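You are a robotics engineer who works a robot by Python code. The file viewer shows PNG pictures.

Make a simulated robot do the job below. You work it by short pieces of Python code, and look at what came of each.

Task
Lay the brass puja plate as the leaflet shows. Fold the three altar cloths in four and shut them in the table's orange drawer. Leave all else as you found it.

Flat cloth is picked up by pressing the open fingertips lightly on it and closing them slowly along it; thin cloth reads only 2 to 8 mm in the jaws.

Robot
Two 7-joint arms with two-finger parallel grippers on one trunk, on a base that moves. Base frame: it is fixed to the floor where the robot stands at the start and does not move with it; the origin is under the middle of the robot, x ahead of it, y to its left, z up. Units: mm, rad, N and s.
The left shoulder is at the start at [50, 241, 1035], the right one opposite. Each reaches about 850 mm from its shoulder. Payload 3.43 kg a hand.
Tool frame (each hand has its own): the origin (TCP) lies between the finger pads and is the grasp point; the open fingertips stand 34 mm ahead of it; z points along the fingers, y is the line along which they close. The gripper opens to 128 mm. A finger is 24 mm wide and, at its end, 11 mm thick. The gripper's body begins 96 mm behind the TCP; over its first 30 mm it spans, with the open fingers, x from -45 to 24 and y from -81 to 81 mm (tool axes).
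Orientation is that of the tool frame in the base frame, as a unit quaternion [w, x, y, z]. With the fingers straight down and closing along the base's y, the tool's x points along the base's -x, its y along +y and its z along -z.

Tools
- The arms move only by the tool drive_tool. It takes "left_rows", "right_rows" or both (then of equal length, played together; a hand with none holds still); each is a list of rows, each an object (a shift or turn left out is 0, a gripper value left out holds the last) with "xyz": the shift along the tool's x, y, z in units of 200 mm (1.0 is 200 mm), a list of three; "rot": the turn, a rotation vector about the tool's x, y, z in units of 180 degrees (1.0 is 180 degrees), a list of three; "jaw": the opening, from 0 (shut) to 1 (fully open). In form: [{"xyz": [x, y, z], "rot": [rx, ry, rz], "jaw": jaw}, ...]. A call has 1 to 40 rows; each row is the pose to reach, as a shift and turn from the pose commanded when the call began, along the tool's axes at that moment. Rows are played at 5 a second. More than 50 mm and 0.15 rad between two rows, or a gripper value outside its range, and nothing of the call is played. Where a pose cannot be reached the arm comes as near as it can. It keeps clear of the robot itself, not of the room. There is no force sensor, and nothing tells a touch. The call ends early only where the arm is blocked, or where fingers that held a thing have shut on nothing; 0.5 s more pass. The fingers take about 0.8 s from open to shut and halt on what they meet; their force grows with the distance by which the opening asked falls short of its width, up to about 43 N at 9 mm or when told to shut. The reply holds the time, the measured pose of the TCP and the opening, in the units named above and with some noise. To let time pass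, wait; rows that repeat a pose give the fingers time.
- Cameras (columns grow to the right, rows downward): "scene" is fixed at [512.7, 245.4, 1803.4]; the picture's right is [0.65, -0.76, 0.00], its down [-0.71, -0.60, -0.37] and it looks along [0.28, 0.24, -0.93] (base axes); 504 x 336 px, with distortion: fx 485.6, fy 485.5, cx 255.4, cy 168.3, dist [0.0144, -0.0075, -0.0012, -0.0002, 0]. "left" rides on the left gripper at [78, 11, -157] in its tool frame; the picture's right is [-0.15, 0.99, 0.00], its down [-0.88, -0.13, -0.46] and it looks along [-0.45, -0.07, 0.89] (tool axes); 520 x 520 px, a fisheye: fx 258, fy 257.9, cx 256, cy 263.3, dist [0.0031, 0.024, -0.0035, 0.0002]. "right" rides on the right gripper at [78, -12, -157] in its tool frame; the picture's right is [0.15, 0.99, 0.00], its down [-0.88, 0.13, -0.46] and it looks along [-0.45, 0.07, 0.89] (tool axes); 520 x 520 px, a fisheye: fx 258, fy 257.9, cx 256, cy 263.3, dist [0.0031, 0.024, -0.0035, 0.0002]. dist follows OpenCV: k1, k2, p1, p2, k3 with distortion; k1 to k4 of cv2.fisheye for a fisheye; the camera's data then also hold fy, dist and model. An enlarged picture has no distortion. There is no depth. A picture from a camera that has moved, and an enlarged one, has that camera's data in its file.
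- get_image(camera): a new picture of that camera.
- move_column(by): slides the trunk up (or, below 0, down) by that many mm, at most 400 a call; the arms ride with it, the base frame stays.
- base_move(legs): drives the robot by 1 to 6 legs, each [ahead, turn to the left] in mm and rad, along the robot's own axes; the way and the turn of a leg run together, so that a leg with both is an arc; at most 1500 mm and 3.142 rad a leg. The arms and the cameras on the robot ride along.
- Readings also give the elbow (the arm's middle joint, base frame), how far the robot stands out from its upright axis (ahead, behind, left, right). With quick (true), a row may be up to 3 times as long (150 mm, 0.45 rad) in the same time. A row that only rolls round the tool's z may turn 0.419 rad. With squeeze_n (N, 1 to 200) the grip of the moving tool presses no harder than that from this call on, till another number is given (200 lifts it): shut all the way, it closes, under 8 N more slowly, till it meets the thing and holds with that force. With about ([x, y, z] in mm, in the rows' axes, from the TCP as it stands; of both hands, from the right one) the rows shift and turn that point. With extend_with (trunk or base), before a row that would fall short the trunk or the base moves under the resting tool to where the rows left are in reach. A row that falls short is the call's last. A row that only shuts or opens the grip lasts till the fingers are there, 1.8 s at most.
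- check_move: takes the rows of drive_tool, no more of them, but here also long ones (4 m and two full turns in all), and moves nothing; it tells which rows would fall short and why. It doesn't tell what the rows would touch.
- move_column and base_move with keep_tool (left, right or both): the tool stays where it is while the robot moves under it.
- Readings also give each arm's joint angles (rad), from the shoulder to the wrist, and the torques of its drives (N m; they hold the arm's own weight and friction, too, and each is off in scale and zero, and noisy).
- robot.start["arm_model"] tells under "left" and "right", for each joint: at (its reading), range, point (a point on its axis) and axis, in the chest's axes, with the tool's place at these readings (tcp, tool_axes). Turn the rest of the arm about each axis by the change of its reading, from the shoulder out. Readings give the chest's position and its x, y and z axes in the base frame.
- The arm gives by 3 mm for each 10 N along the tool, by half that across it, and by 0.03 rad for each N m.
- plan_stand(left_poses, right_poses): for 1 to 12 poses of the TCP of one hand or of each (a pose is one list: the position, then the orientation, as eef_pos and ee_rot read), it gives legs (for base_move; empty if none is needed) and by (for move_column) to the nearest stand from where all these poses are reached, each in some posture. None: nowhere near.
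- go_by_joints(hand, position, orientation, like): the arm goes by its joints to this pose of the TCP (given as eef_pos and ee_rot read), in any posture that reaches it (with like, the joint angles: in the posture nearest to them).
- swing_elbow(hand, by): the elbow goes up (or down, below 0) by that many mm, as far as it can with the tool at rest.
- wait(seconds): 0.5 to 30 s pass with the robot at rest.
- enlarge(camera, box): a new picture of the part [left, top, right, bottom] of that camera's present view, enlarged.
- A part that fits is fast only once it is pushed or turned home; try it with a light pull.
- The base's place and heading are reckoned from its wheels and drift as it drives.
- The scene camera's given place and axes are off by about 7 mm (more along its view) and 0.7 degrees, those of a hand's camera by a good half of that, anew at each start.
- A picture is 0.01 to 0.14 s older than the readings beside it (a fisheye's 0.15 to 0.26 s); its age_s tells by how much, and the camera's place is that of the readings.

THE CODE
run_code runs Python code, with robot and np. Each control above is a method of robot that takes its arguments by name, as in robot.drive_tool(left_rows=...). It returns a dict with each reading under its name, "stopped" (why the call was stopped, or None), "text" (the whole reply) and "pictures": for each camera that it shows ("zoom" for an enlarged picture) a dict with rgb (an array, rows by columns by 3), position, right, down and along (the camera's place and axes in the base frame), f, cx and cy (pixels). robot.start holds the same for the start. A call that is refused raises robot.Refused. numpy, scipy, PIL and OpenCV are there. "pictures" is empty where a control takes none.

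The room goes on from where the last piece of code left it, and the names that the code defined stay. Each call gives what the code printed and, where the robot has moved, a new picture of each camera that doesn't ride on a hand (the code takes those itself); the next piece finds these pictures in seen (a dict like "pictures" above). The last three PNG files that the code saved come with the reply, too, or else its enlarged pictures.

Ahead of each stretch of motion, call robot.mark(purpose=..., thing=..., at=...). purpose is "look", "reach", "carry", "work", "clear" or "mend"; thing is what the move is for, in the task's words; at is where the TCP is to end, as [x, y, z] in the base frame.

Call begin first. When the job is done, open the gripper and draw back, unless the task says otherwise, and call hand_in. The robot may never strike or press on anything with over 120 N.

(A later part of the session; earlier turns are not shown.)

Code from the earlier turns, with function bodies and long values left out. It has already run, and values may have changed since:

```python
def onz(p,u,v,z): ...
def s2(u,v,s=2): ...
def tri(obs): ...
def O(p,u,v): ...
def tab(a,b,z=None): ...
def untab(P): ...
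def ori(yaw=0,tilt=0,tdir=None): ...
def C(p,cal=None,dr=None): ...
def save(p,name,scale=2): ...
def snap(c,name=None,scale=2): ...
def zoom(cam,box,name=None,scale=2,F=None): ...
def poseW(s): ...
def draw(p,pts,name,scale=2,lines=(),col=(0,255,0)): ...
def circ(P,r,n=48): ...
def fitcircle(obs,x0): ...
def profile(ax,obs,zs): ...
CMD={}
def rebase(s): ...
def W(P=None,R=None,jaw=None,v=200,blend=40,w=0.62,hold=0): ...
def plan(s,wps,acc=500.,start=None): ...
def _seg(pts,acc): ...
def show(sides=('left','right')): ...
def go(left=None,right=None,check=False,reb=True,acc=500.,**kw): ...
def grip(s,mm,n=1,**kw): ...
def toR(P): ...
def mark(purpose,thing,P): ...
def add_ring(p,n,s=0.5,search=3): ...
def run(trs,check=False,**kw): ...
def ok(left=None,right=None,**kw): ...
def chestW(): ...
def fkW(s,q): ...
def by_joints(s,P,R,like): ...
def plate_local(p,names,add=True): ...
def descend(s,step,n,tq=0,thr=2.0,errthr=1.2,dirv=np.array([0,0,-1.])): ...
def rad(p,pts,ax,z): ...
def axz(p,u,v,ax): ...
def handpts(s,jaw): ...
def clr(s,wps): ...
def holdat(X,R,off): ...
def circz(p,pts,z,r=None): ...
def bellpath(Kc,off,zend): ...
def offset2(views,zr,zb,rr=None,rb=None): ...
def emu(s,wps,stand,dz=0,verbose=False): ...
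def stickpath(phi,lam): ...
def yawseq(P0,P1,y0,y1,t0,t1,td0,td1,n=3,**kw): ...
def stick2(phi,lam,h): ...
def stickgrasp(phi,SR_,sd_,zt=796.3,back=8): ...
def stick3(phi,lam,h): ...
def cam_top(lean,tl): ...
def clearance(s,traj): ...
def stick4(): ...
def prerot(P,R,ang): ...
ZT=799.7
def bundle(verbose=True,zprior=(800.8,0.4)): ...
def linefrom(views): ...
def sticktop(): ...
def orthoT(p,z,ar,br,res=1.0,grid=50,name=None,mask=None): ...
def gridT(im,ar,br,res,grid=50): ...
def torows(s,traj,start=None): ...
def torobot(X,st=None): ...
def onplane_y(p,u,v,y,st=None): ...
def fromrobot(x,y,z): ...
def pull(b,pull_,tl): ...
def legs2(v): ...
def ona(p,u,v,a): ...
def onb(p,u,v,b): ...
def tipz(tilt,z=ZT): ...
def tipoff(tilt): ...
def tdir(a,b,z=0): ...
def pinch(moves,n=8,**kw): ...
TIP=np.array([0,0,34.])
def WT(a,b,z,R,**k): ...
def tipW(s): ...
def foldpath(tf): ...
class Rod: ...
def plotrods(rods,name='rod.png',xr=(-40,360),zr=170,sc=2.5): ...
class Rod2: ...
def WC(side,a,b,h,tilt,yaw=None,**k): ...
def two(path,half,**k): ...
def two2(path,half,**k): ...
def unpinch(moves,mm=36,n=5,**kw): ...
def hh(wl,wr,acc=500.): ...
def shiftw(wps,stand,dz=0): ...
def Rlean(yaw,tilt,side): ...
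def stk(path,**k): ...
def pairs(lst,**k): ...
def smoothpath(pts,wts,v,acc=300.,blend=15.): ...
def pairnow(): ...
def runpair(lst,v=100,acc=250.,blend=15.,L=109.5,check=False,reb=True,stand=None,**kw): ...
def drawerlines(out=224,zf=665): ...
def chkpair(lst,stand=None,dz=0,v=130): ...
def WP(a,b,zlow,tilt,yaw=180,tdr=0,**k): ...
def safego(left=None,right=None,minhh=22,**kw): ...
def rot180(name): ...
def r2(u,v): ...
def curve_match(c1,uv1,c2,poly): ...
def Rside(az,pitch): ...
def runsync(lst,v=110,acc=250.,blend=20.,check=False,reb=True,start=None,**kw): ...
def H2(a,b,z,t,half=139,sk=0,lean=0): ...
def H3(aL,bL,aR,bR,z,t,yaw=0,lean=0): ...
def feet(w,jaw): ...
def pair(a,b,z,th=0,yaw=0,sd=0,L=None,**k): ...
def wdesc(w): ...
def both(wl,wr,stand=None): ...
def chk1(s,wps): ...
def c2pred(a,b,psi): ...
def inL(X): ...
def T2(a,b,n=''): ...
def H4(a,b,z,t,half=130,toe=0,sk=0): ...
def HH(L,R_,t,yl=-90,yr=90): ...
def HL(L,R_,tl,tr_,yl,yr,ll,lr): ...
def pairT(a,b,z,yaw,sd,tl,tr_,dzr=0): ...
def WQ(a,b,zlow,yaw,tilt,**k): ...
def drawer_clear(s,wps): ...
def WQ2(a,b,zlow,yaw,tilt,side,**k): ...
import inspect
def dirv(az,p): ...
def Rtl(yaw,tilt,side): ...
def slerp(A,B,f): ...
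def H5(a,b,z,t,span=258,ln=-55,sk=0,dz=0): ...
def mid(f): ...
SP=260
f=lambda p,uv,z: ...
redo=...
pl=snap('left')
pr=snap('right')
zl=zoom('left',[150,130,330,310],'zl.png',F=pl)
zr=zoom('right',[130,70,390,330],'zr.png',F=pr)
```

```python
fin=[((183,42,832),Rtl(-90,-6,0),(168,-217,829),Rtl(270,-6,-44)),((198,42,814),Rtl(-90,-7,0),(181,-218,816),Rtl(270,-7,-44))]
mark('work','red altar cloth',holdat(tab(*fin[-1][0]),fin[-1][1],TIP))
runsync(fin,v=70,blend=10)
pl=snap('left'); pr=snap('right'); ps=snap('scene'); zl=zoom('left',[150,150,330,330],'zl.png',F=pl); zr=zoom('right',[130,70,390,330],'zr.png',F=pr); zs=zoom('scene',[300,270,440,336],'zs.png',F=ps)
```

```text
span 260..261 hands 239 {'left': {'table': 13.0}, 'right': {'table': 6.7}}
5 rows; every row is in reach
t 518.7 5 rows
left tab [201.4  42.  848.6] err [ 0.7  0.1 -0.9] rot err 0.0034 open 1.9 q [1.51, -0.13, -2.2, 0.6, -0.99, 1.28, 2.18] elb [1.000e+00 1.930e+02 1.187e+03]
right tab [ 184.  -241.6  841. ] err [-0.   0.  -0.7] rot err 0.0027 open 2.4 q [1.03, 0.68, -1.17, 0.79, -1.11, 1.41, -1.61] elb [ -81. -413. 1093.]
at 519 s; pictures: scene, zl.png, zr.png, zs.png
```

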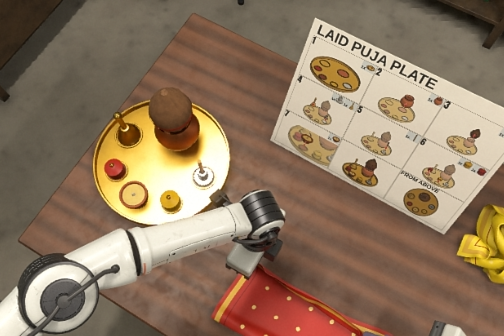

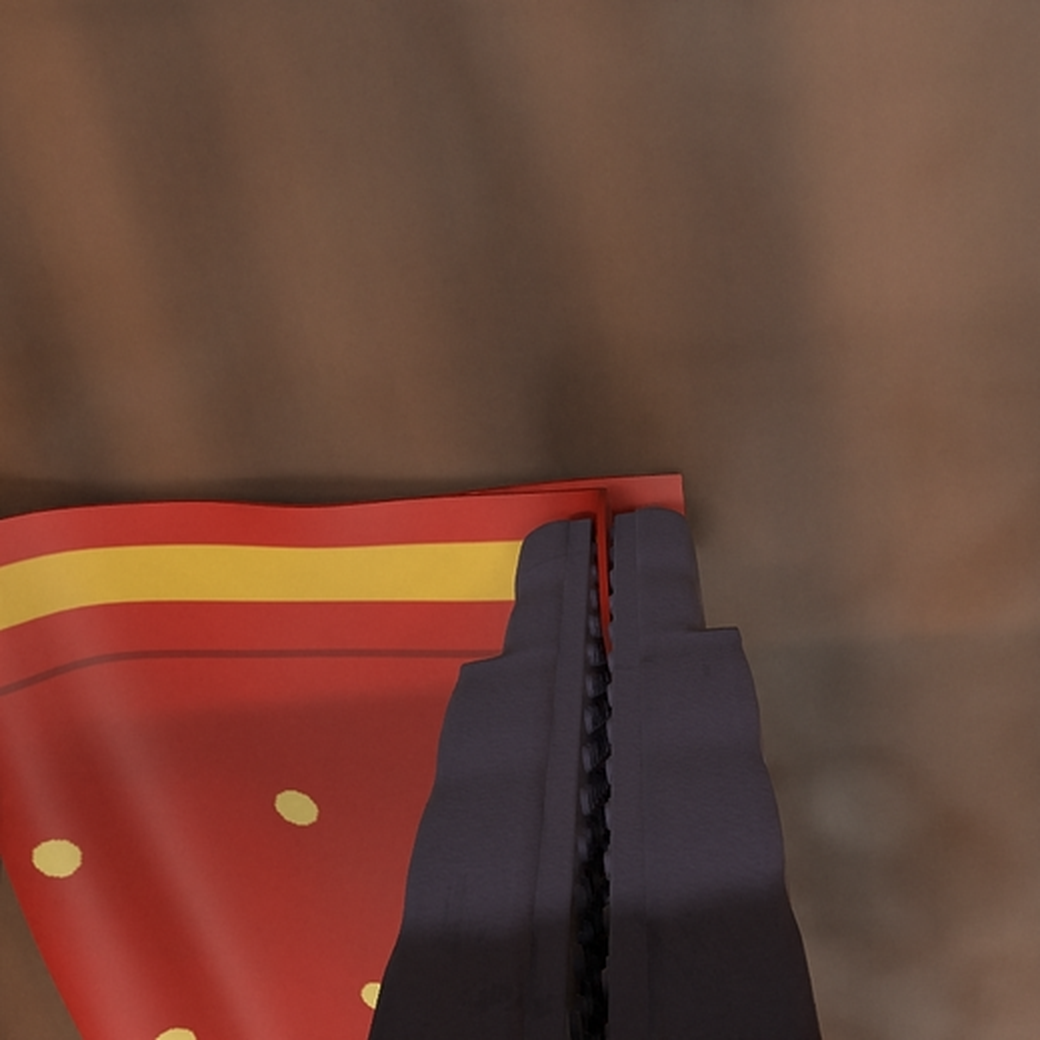

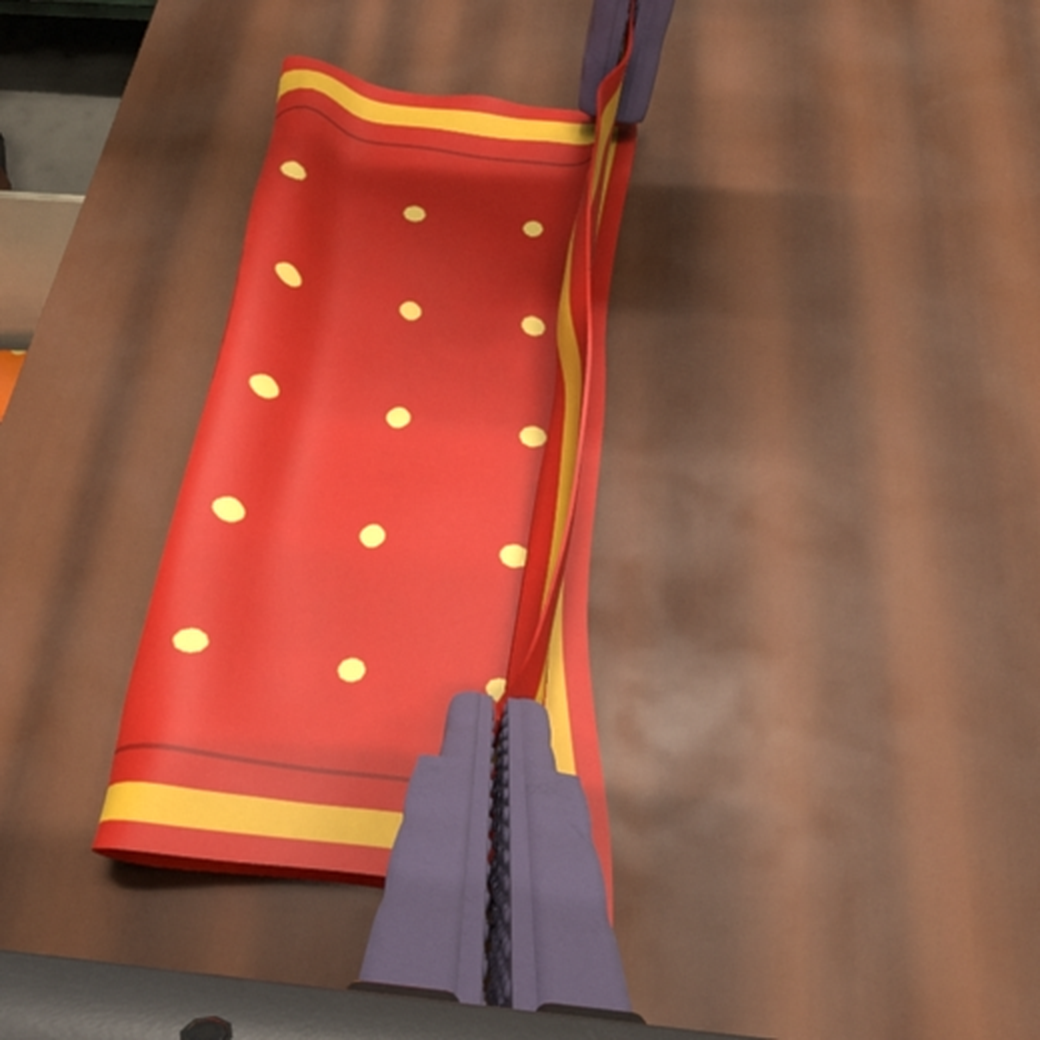

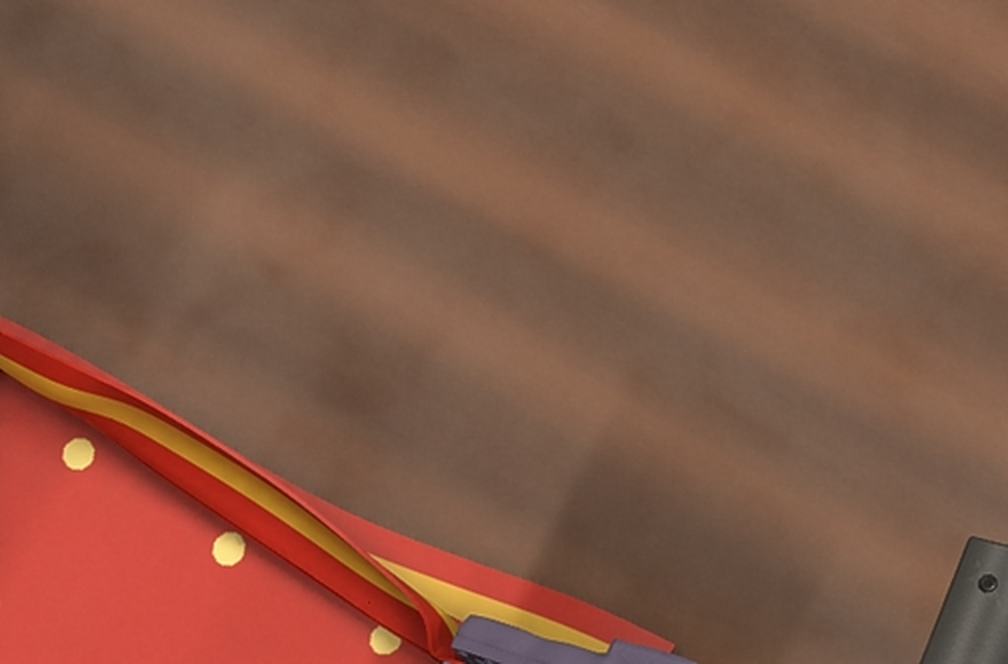

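```python
mv={'left':tdir(25,0)+np.array([0,0,2.]),'right':tdir(27,0)+np.array([0,0,1.])}
r=unpinch(mv,mm=44,n=5,check=True)
if 'short' not in r['text']:
    mark('clear','red altar cloth',CMD['left'][0]+mv['left']+np.array([0,0,60]))
    unpinch(mv,mm=44,n=5)
pl=snap('left'); pr=snap('right'); zl=zoom('left',[150,150,330,330],'zl.png',F=pl); zr=zoom('right',[130,70,390,330],'zr.png',F=pr)
```

```text
6 rows; left hand would fall short: row 5, 6 (row 5: the arm is stretched; short by 3.0 mm and 0.0 rad; the last pose is in reach with the trunk moved by -50.0 mm; with extend_with the robot looks for a place from which the rows are in reach)
at 519 s; pictures: scene, zl.png, zr.png
```

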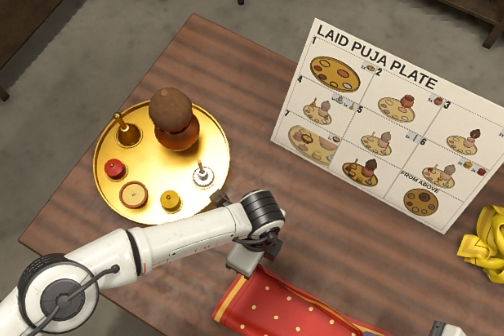

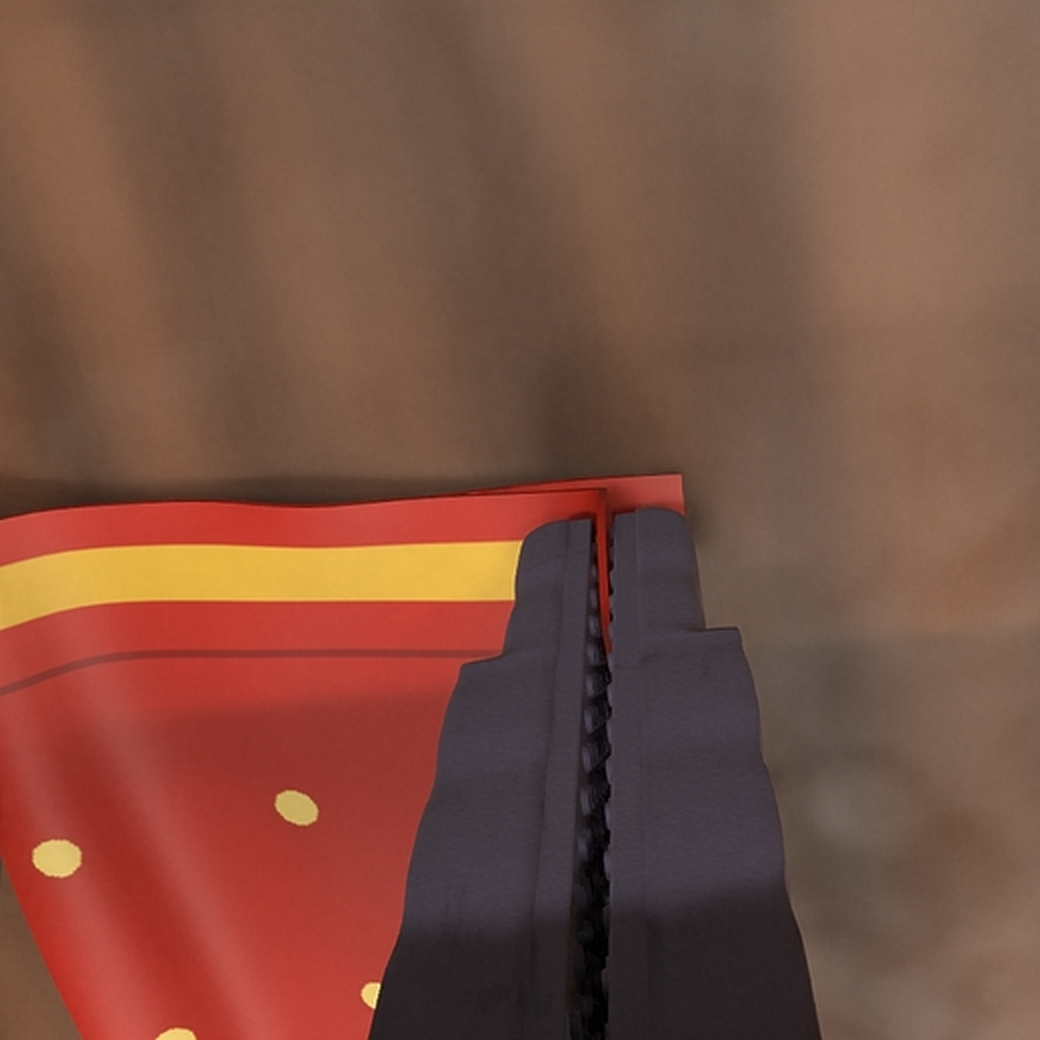

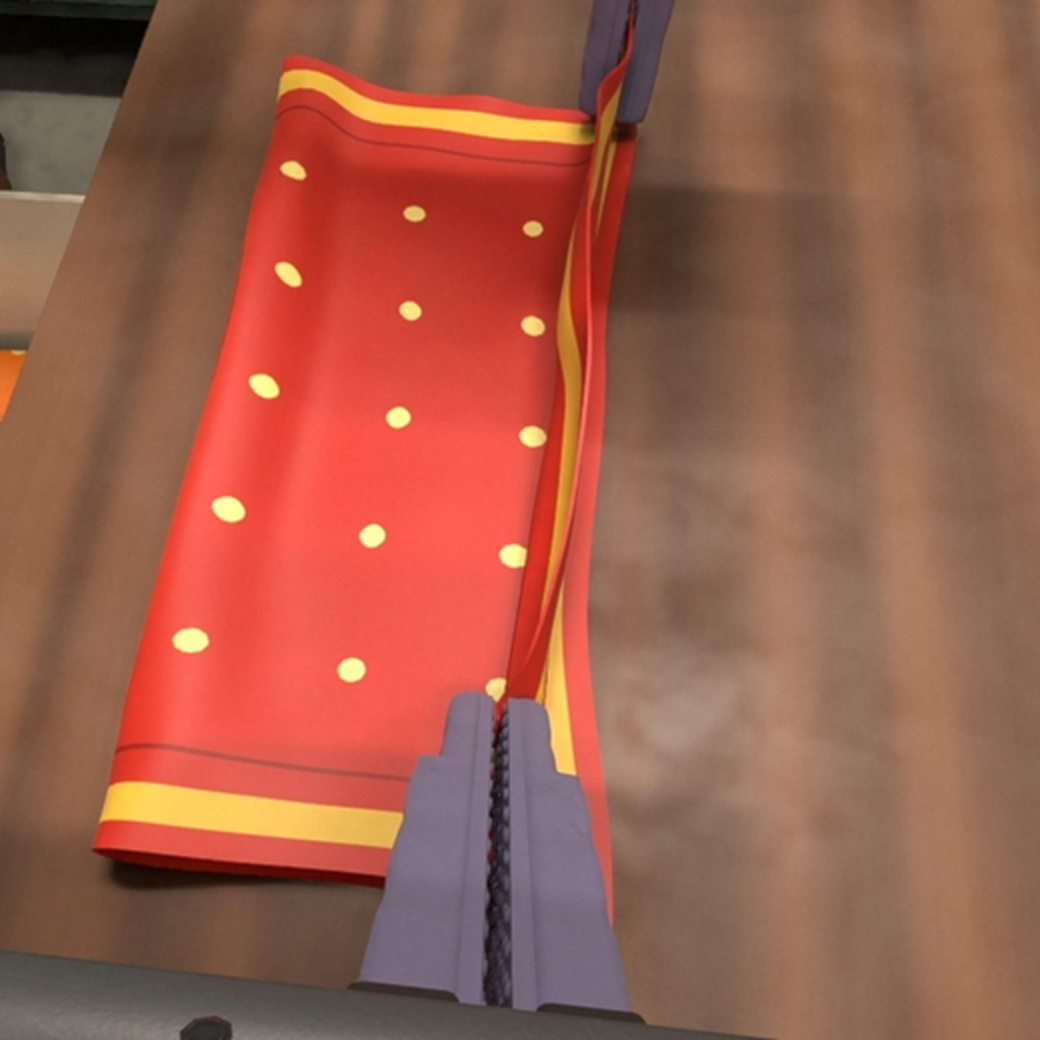

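```python
def release(spec,mm=44,n=5,check=False):
    """spec: side -> (tip shift (a,b,z), final R)"""
    trs={}
    for s,(d,R1) in spec.items():
        P,R=CMD[s]; t0=P+R@TIP; tr=[]
        for i in range(1,n+2):
            f=min(1,(i-1)/n); Ri=slerp(R,R1,f); tr.append((holdat(t0+tdir(*d)*f,Ri,TIP),Ri,(2.5+(mm-2.5)*min(i,n)/n)/128))
        trs[s]=tr
    if check: print({s:clearance(s,t)['table'] for s,t in trs.items()})
    return run(trs,check)
sp={'left':((26,0,0),Rtl(-90,0,0)),'right':((33,0,1),Rtl(270,0,-44))}
if 'short' not in release(sp,check=True)['text']:
    mark('clear','red altar cloth',CMD['left'][0]+tdir(26,0,0))
    release(sp)
pl=snap('left'); pr=snap('right'); zl=zoom('left',[150,150,330,330],'zl.png',F=pl); zr=zoom('right',[130,70,390,330],'zr.png',F=pr)
```

```text
{'left': (12.3, 1), 'right': (6.0, 0)}
6 rows; every row is in reach
t 520.9 6 rows
left tab [224.1  42.4 847.9] err [-0.1 -0.4  0.1] rot err 0.0073 open 43.9 q [1.53, -0.12, -2.22, 0.65, -1.04, 1.17, 2.23] elb [   3.  197. 1193.]
right tab [ 214.4 -241.9  841.1] err [-0.5  0.2  0.4] rot err 0.008 open 43.9 q [1.05, 0.61, -1.15, 0.67, -1.13, 1.38, -1.74] elb [ -68. -397. 1094.]
at 521 s; pictures: scene, zl.png, zr.png
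```

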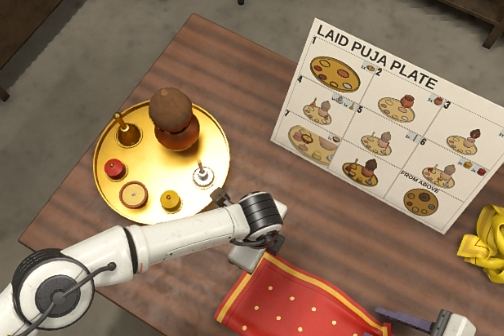

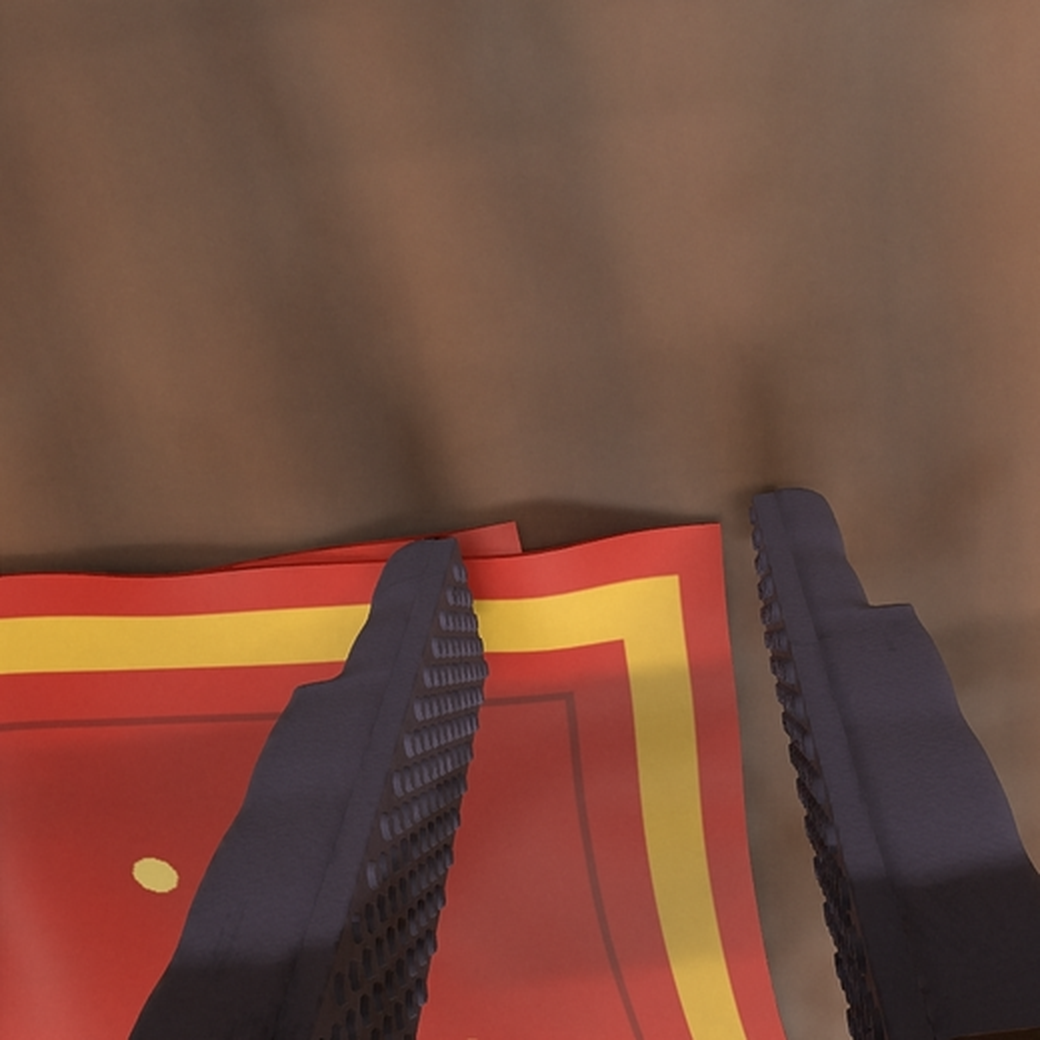

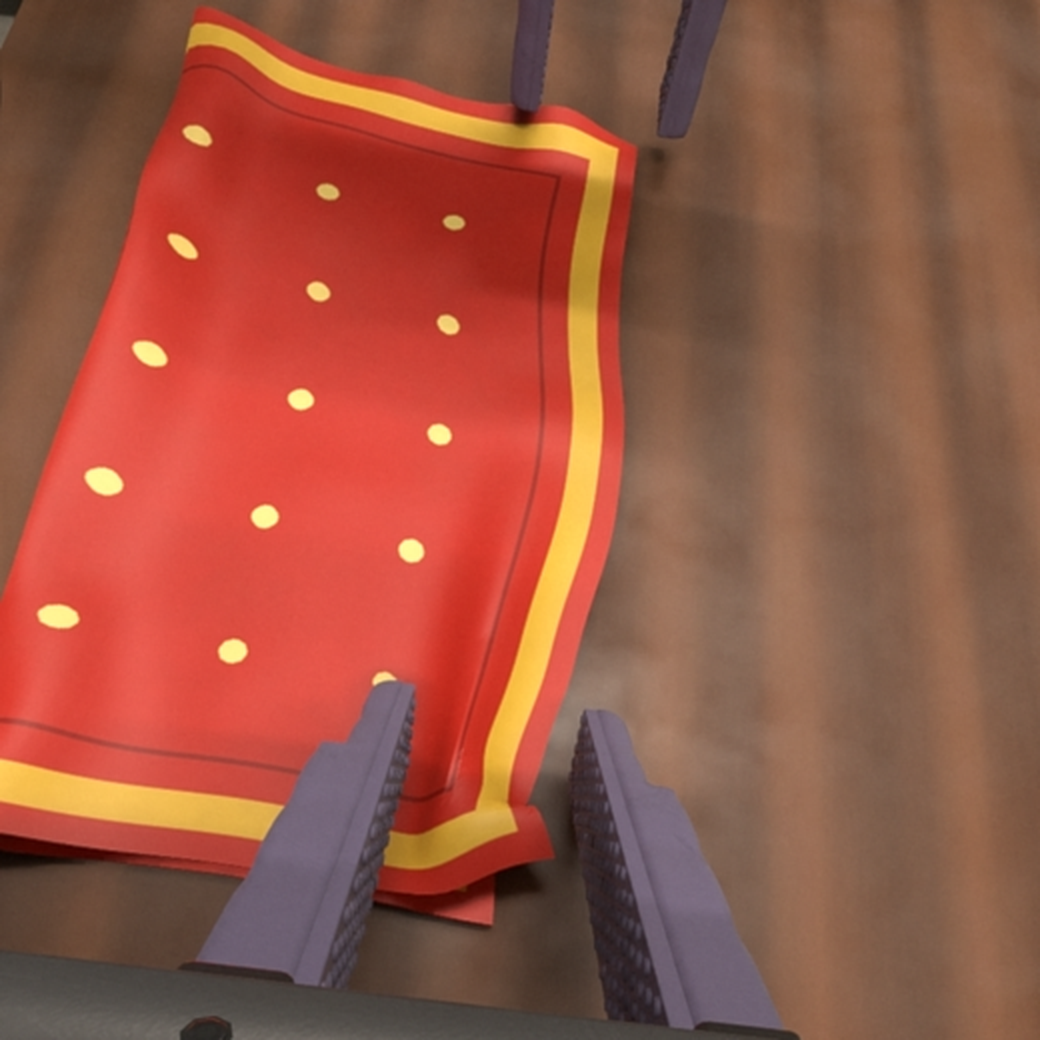

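```python
print('UL',untab(tri([O(zl,720,524),O(zr,636,147)])[0]).round(1),f(zl,(720,524),802),'LL',f(zl,(515,522),803))
print('UR',f(zr,(553,858),808),'LR',f(zr,(493,925),801.5))
for uv in [(626,250),(624,420),(600,580),(545,760)]: print(f(zr,uv,802))
for uv in [(200,8),(145,165),(75,400),(5,590)]: print('fold',f(zr,uv,812))
for uv in [(454,222),(448,324),(439,434),(411,551),(385,680)]: print('dot',f(zr,uv,804))
```

```text
UL [247.6  36.8 802.9] [241.4  45.4 802. ] LL [208.7  51.  803. ]
UR [ 235.1 -248.1  808. ] LR [ 221.2 -267.6  801.5]
[241.7 -10.8 802. ]
[246.1 -89.6 802. ]
[ 242.5 -154.2  802. ]
[ 230.8 -217.7  802. ]
fold [ 70.6  58.5 812. ]
fold [ 71.  -25.6 812. ]
fold [  74.8 -126.6  812. ]
fold [  73.9 -193.7  812. ]
dot [177.1 -15.1 804. ]
dot [181.3 -63.1 804. ]
dot [ 184.5 -109.9  804. ]
dot [ 182.  -155.7  804. ]
dot [ 181.  -200.5  804. ]
at 521 s; pictures: none, as the robot has not moved
```

```python
def pairM(a,b,z,yaw,sd,tn=6,tf=4,dzf=0):
    n,Rn,f_,Rf=pairT(a,b,z,yaw,sd,tn,tf,dzf); return (f_,Rf,n,Rn)
RLd=ori(-180,0,0); RRd=ori(0,0,0)
wl=[WT(224,42,850,Rtl(-90,2,0),v=150,blend=25),WT(160,5,862,ori(-150,2,0),jaw=56,v=150,w=0.7,blend=25),WT(130,-3,835,RLd,v=120,w=0.7,blend=0)]
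wr=[WT(214,-235,850,Rtl(270,2,-38),v=150,blend=25),WT(160,-215,862,Rtl(330,2,-10),jaw=56,v=150,w=0.7,blend=25),WT(130,-197,835,RRd,v=120,w=0.7,blend=0)]
print(hh(wl,wr)); print(ok(left=wl,right=wr))
rebase('left');rebase('right'); print(clearance('left',plan('left',wl)),clearance('right',plan('right',wr)))
print(chk1('left',wl+[WT(130,-3,ZT+3,RLd),WT(96,-3,ZT+3,RLd),WT(96,-3,840,RLd),WT(176,45,835,ori(-180,-4,0)),WT(176,45,ZT+2,ori(-180,-4,0))]))
print(chk1('right',wr+[WT(130,-197,ZT+3,RRd),WT(102,-197,ZT+3,RRd),WT(102,-197,840,RRd),WT(70,45,835,ori(0,6,0)),WT(70,45,ZT+2,ori(0,6,0))]))
```

```text
[246, 241, 213, 186, 160, 138, 119, 103, 92, 85, 71, 57, 45, 37, 32]
15 rows; every row is in reach
True
{'pot': (187, 0), 'bell': (302, 0), 'stick': (143, 0), 'red': (295, 0), 'yellow': (190, 0), 'lamp': (236, 0), 'leaflet': (206, 0), 'table': (31.7, 0)} {'pot': (447, 14), 'bell': (561, 14), 'stick': (376, 14), 'red': (522, 14), 'yellow': (385, 14), 'lamp': (442, 14), 'leaflet': (208, 0), 'table': (22.7, 0)}
ok
ok
at 521 s; pictures: scene
```

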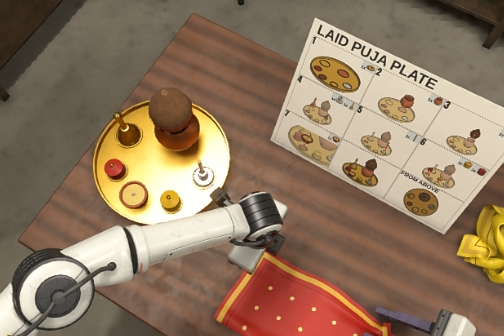

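```python
wl[-1]['blend']=15; wr[-1]['blend']=15
wl2=wl+[WT(130,-3,ZT+3.5,RLd,v=50,blend=0)]; wr2=wr+[WT(130,-197,ZT+3.5,RRd,v=50,blend=0)]
mark('mend','red altar cloth',wl2[-1]['P'])
safego(left=wl2,right=wr2)
pl=snap('left','L.png'); pr=snap('right','R.png'); ps=snap('scene')
```

```text
17 rows; every row is in reach
t 525.0 17 rows
left tab [129.6  -3.4 837.3] err [ 0.3  0.5 -0.1] rot err 0.0064 open 55.9 q [1.6, -0.03, -2.14, 1.19, -1.31, 1.06, 1.13] elb [   7.  223. 1216.]
right tab [ 130.5 -196.8  837.2] err [-0.4 -0.3  0. ] rot err 0.0039 open 55.9 q [1.21, 0.7, -1.51, 1.56, -1.85, 1.4, -2.25] elb [ -66. -416. 1130.]
at 525 s; pictures: scene, L.png, R.png
```

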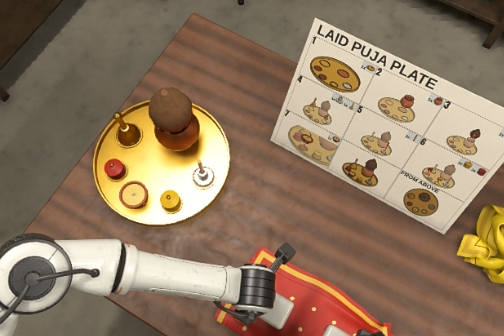

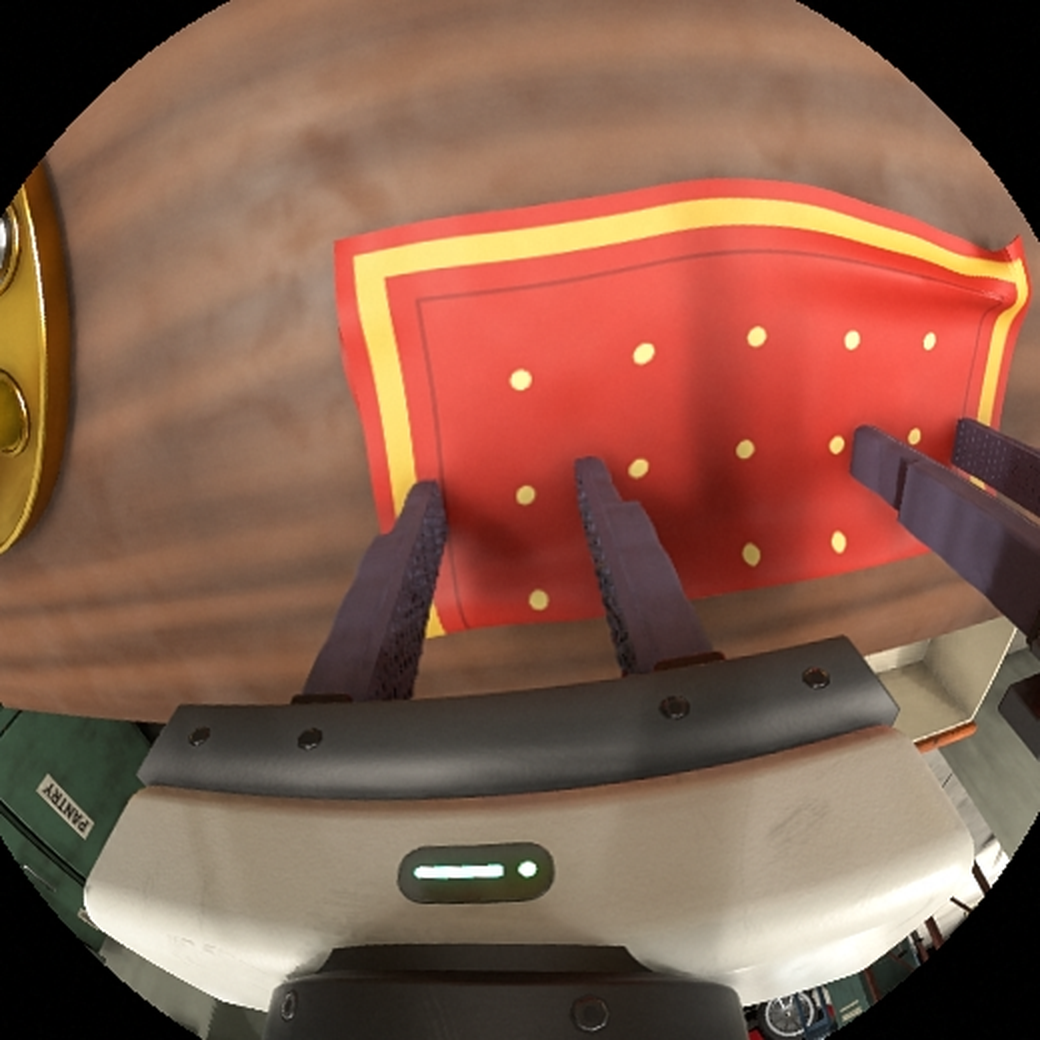

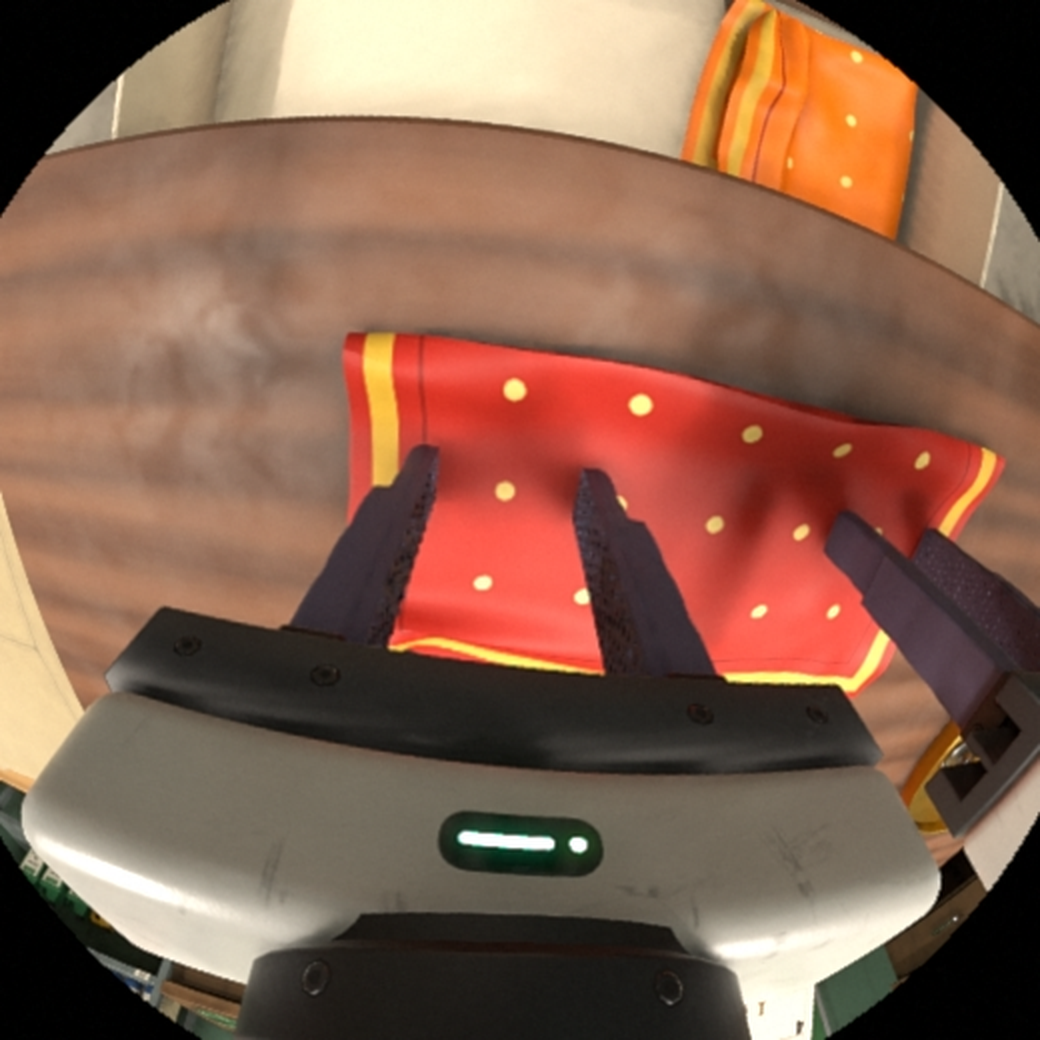

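```python
wl=[WT(129,-3,ZT+2.4,RLd,v=20,blend=0),WT(96,-2,ZT+2.4,RLd,v=35,blend=0)]
wr=[WT(129,-197,ZT+2.4,RRd,v=20,blend=0),WT(103,-196,ZT+2.4,RRd,v=28,blend=0)]
mark('mend','red altar cloth',wl[-1]['P'])
safego(left=wl,right=wr)
pl=snap('left','L.png'); pr=snap('right','R.png'); ps=snap('scene')
```

```text
6 rows; every row is in reach
t 526.6 6 rows
left tab [ 96.4  -1.3 836.7] err [-0.3 -0.7 -0.6] rot err 0.0031 open 55.9 q [1.64, 0.0, -2.16, 1.35, -1.35, 1.02, 1.26] elb [   8.  234. 1227.]
right tab [ 102.6 -196.1  836.6] err [ 0.4  0.2 -0.5] rot err 0.0052 open 55.9 q [1.19, 0.75, -1.52, 1.69, -1.88, 1.4, -2.17] elb [ -77. -430. 1129.]
at 527 s; pictures: scene, L.png, R.png
```

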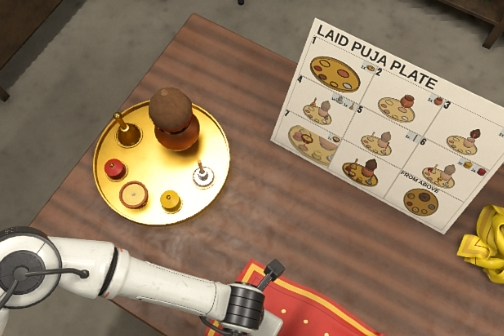

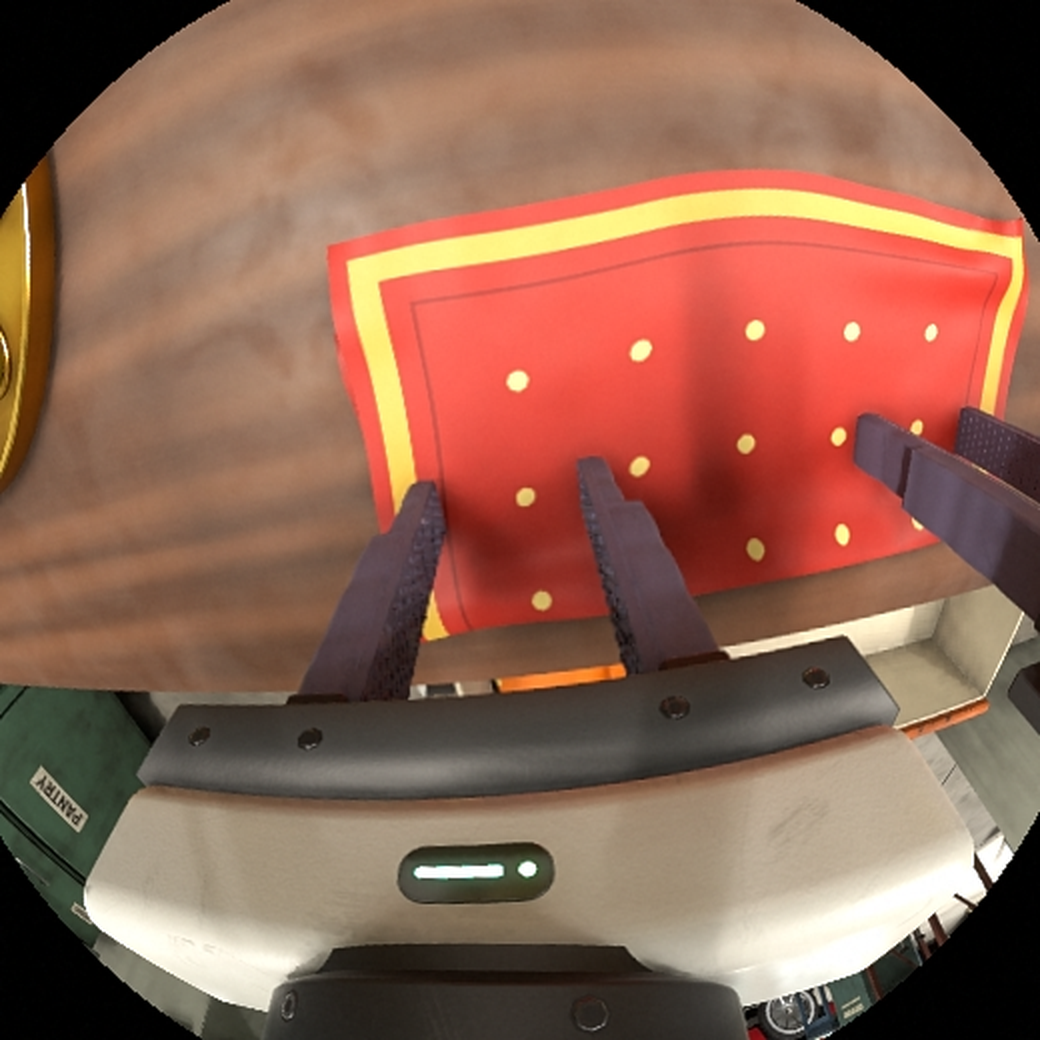

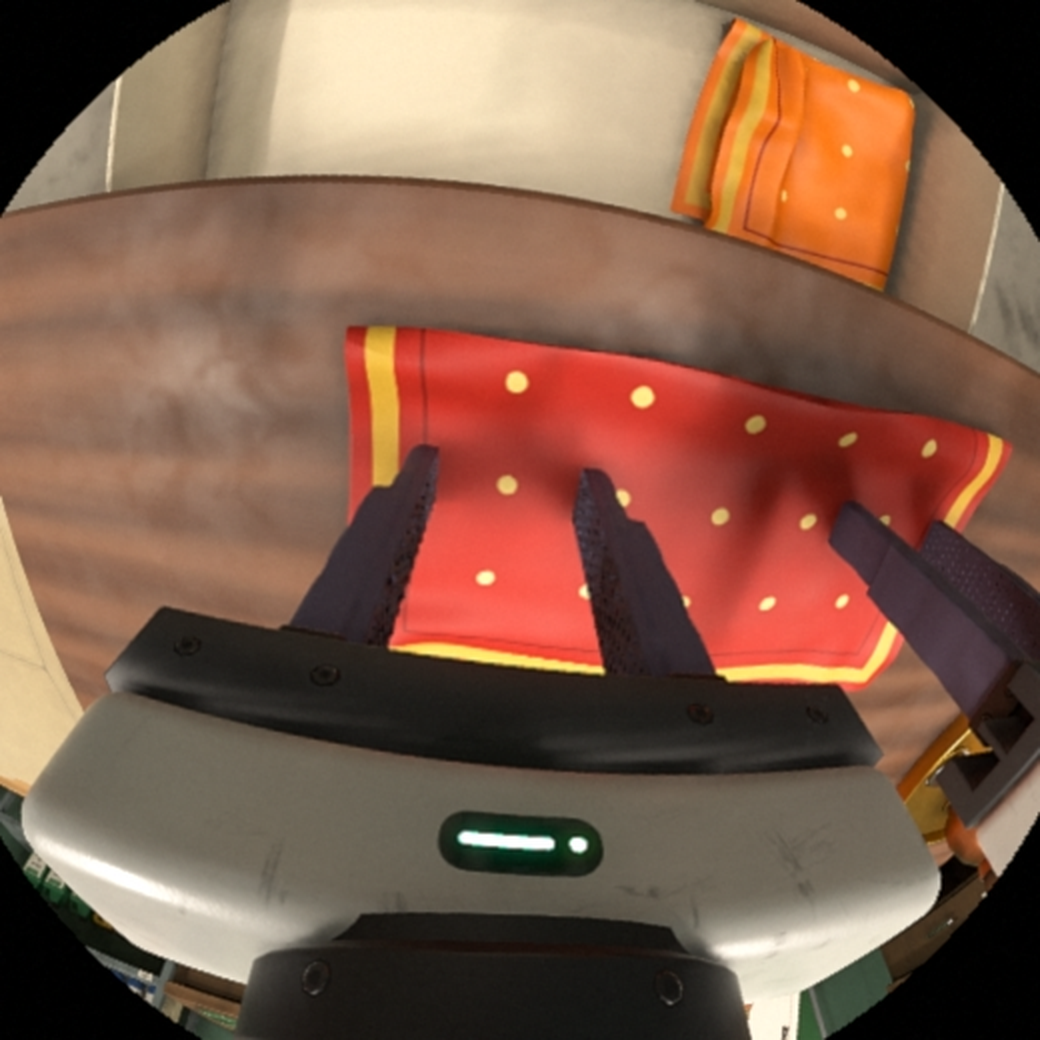

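```python
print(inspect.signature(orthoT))
zl=zoom('left',[150,70,340,260],'zl.png',F=pl); zl2=zoom('left',[380,70,520,210],'zl2.png',F=pl)
orthoT(pl,803,(0,260),(-300,100),0.4,True,'o.png')
```

```text
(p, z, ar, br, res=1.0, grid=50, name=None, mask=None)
at 527 s; pictures: zl.png, zl2.png, o.png
```

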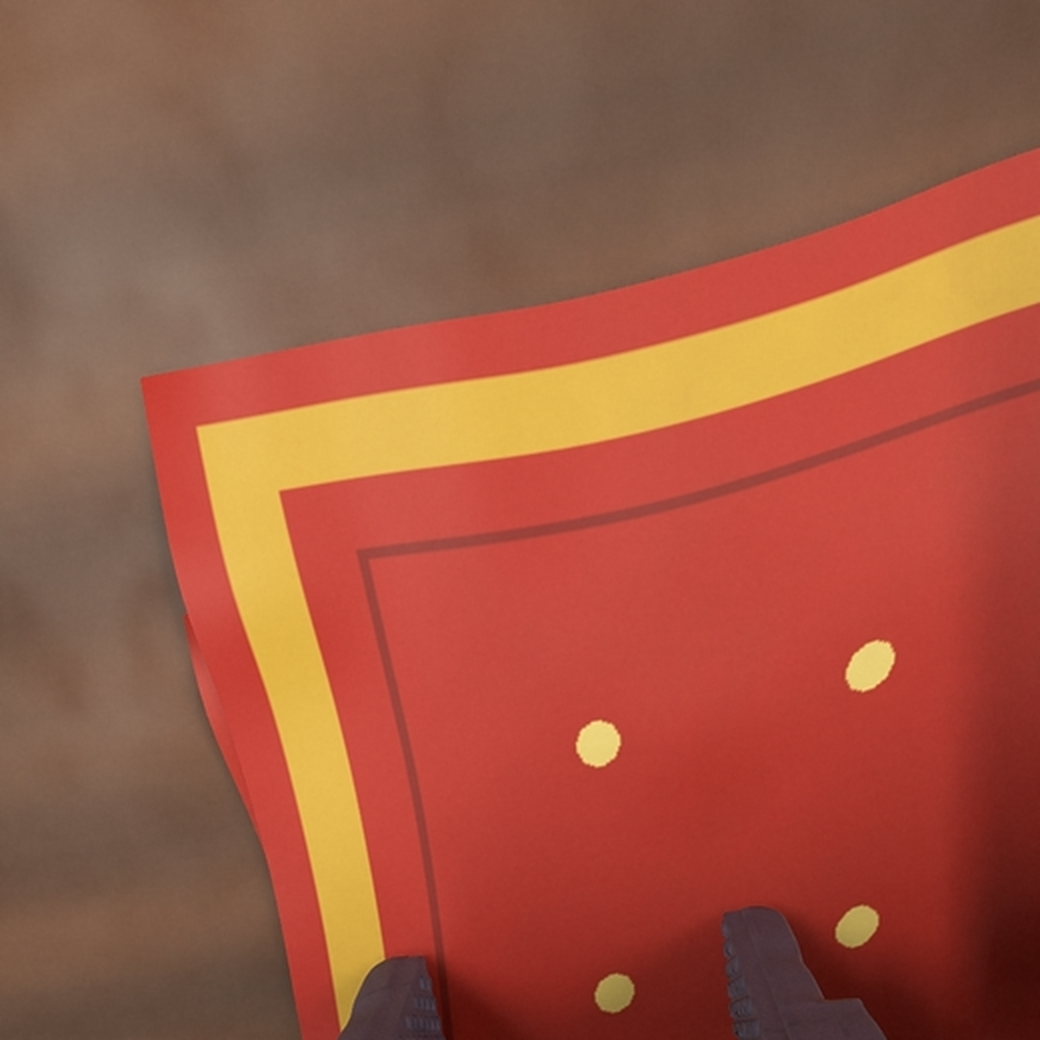

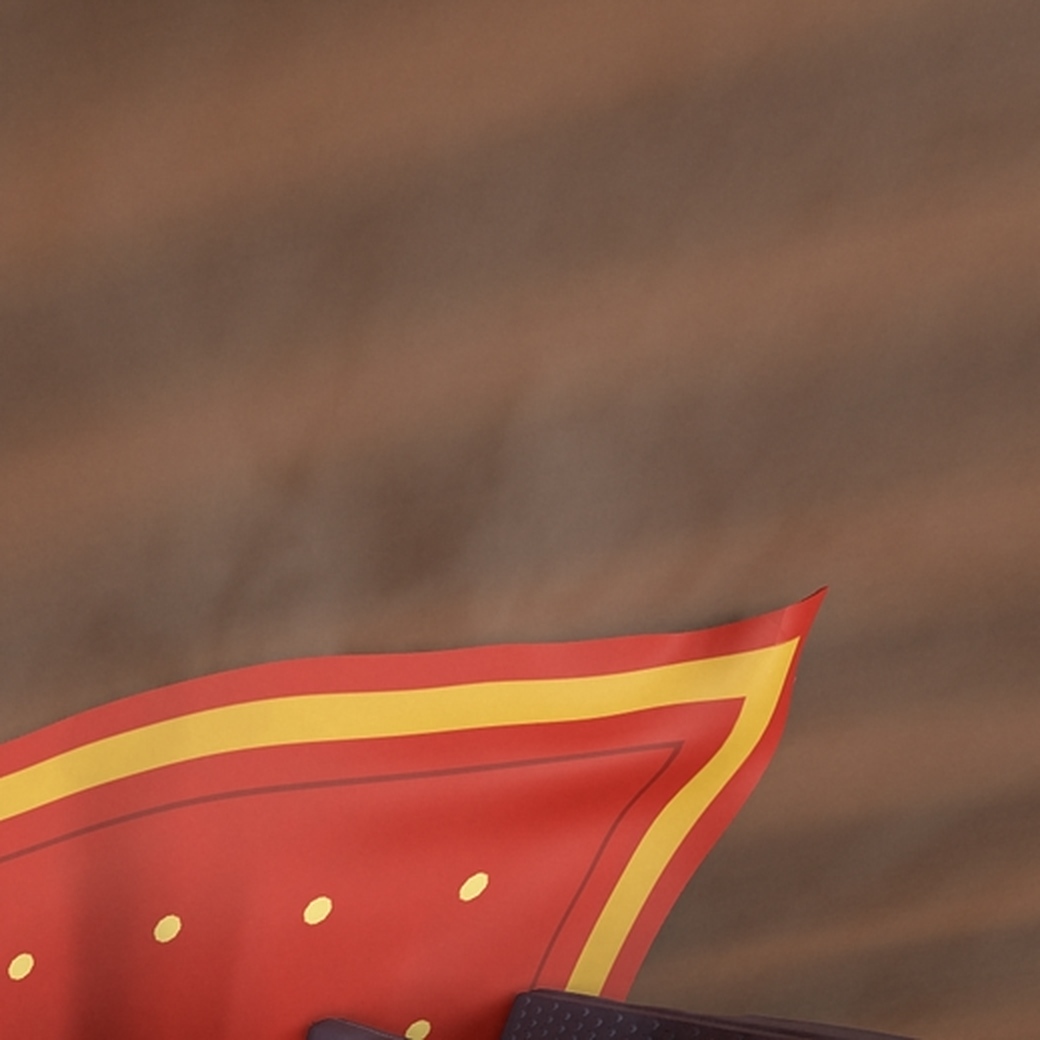

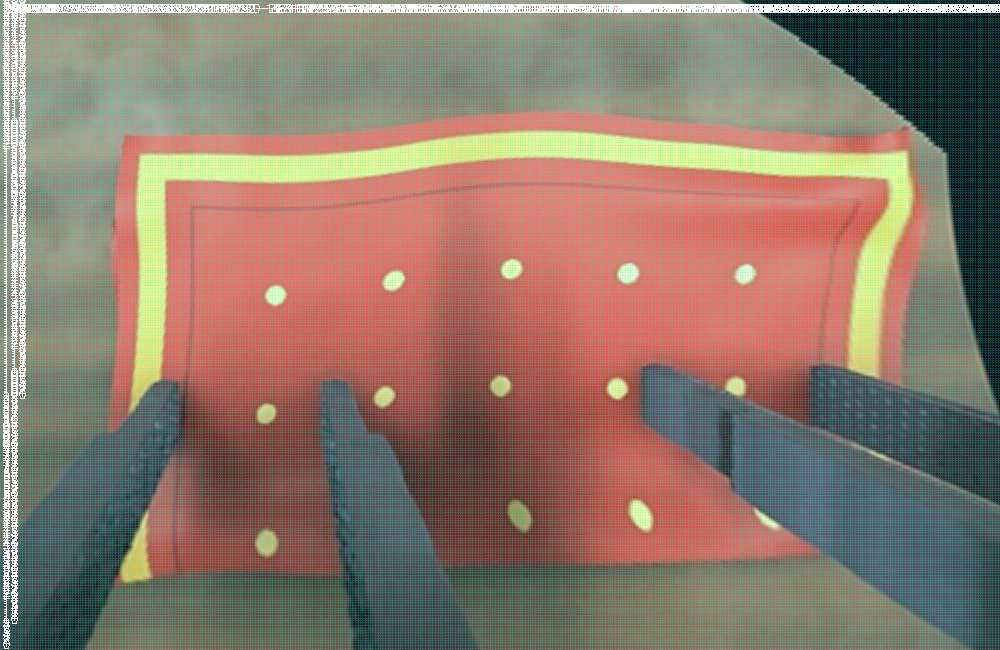

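```python
print('LL',f(zl,(186,615),803),'UL',f(zl,(141,378),802), 'edge at right', f(zl2,(520,645),803), f(zl2,(680,633),803))
RLp=ori(-90,0,0); RRp=ori(270,0,0); JP=36
aL,bL,aR,bR=181,34,189,-205
wl=[WT(96,-2,830,RLd,v=100,blend=15),WT(150,25,845,ori(-125,0,0),jaw=JP,v=150,w=0.75,blend=20),WT(aL+JP/2,bL,828,RLp,v=120,w=0.75,blend=0)]
wr=[WT(103,-196,830,RRd,v=100,blend=15),WT(155,-215,845,ori(305,0,0),jaw=JP,v=150,w=0.75,blend=20),WT(aR+JP/2,bR,828,RRp,v=120,w=0.75,blend=0)]
print(hh(wl,wr))
tl=[WT(aL+JP/2,bL,ZT+1,RLp),WT(aL,bL,ZT+1,RLp),WT(140,bL,853,RLp),WT(45,bL,940,ori(-90,5,0)),WT(12,bL,928,ori(-90,5,0)),WT(150,bL,806,RLp)]
tr=[WT(aR+JP/2,bR,ZT+1,RRp),WT(aR,bR,ZT+1,RRp),WT(148,bR,853,RRp),WT(55,bR,940,ori(270,5,0)),WT(24,bR,928,ori(270,5,0)),WT(164,bR,806,RRp)]
print(chk1('left',wl+tl)); print(chk1('right',wr+tr))
```

```text
LL [172.5  54.  803. ] UL [205.7  50.4 802. ] edge at right [ 208.9 -190.6  803. ] [ 205.2 -231.1  803. ]
[33, 32, 34, 40, 44, 53, 65, 77, 75, 73, 75, 81, 86]
ok
ok
at 527 s; pictures: scene
```

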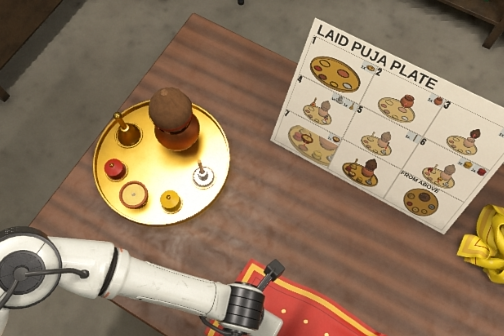

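```python
mark('mend','red altar cloth',WT(aL+JP/2,bL,ZT+1,RLp)['P'])
safego(left=wl,right=wr)
pl=snap('left'); pr=snap('right'); zl=zoom('left',[170,150,350,330],F=pl); zr=zoom('right',[170,150,350,330],F=pr)
gl=WT(aL+JP/2,bL,ZT+2,RLp); gr=WT(aR+JP/2,bR,ZT+2,RRp)
_=draw(zl,[],'zl.png',lines=feet(gl,JP)); _=draw(zr,[],'zr.png',lines=feet(gr,JP)); save(pr,'R.png',2)
```

```text
13 rows; every row is in reach
t 529.6 13 rows
left tab [198.6  33.2 861.1] err [0.3 0.9 0.9] rot err 0.007 open 37.0 q [1.61, -0.05, -2.2, 0.89, -1.11, 1.12, 2.39] elb [   6.  218. 1219.]
right tab [ 206.8 -205.1  861.8] err [0.2 0.1 0.2] rot err 0.0028 open 37.0 q [1.24, 0.53, -1.39, 1.18, -1.83, 1.47, -0.92] elb [ -38. -373. 1132.]
at 530 s; pictures: scene, zl.png, zr.png, R.png
```

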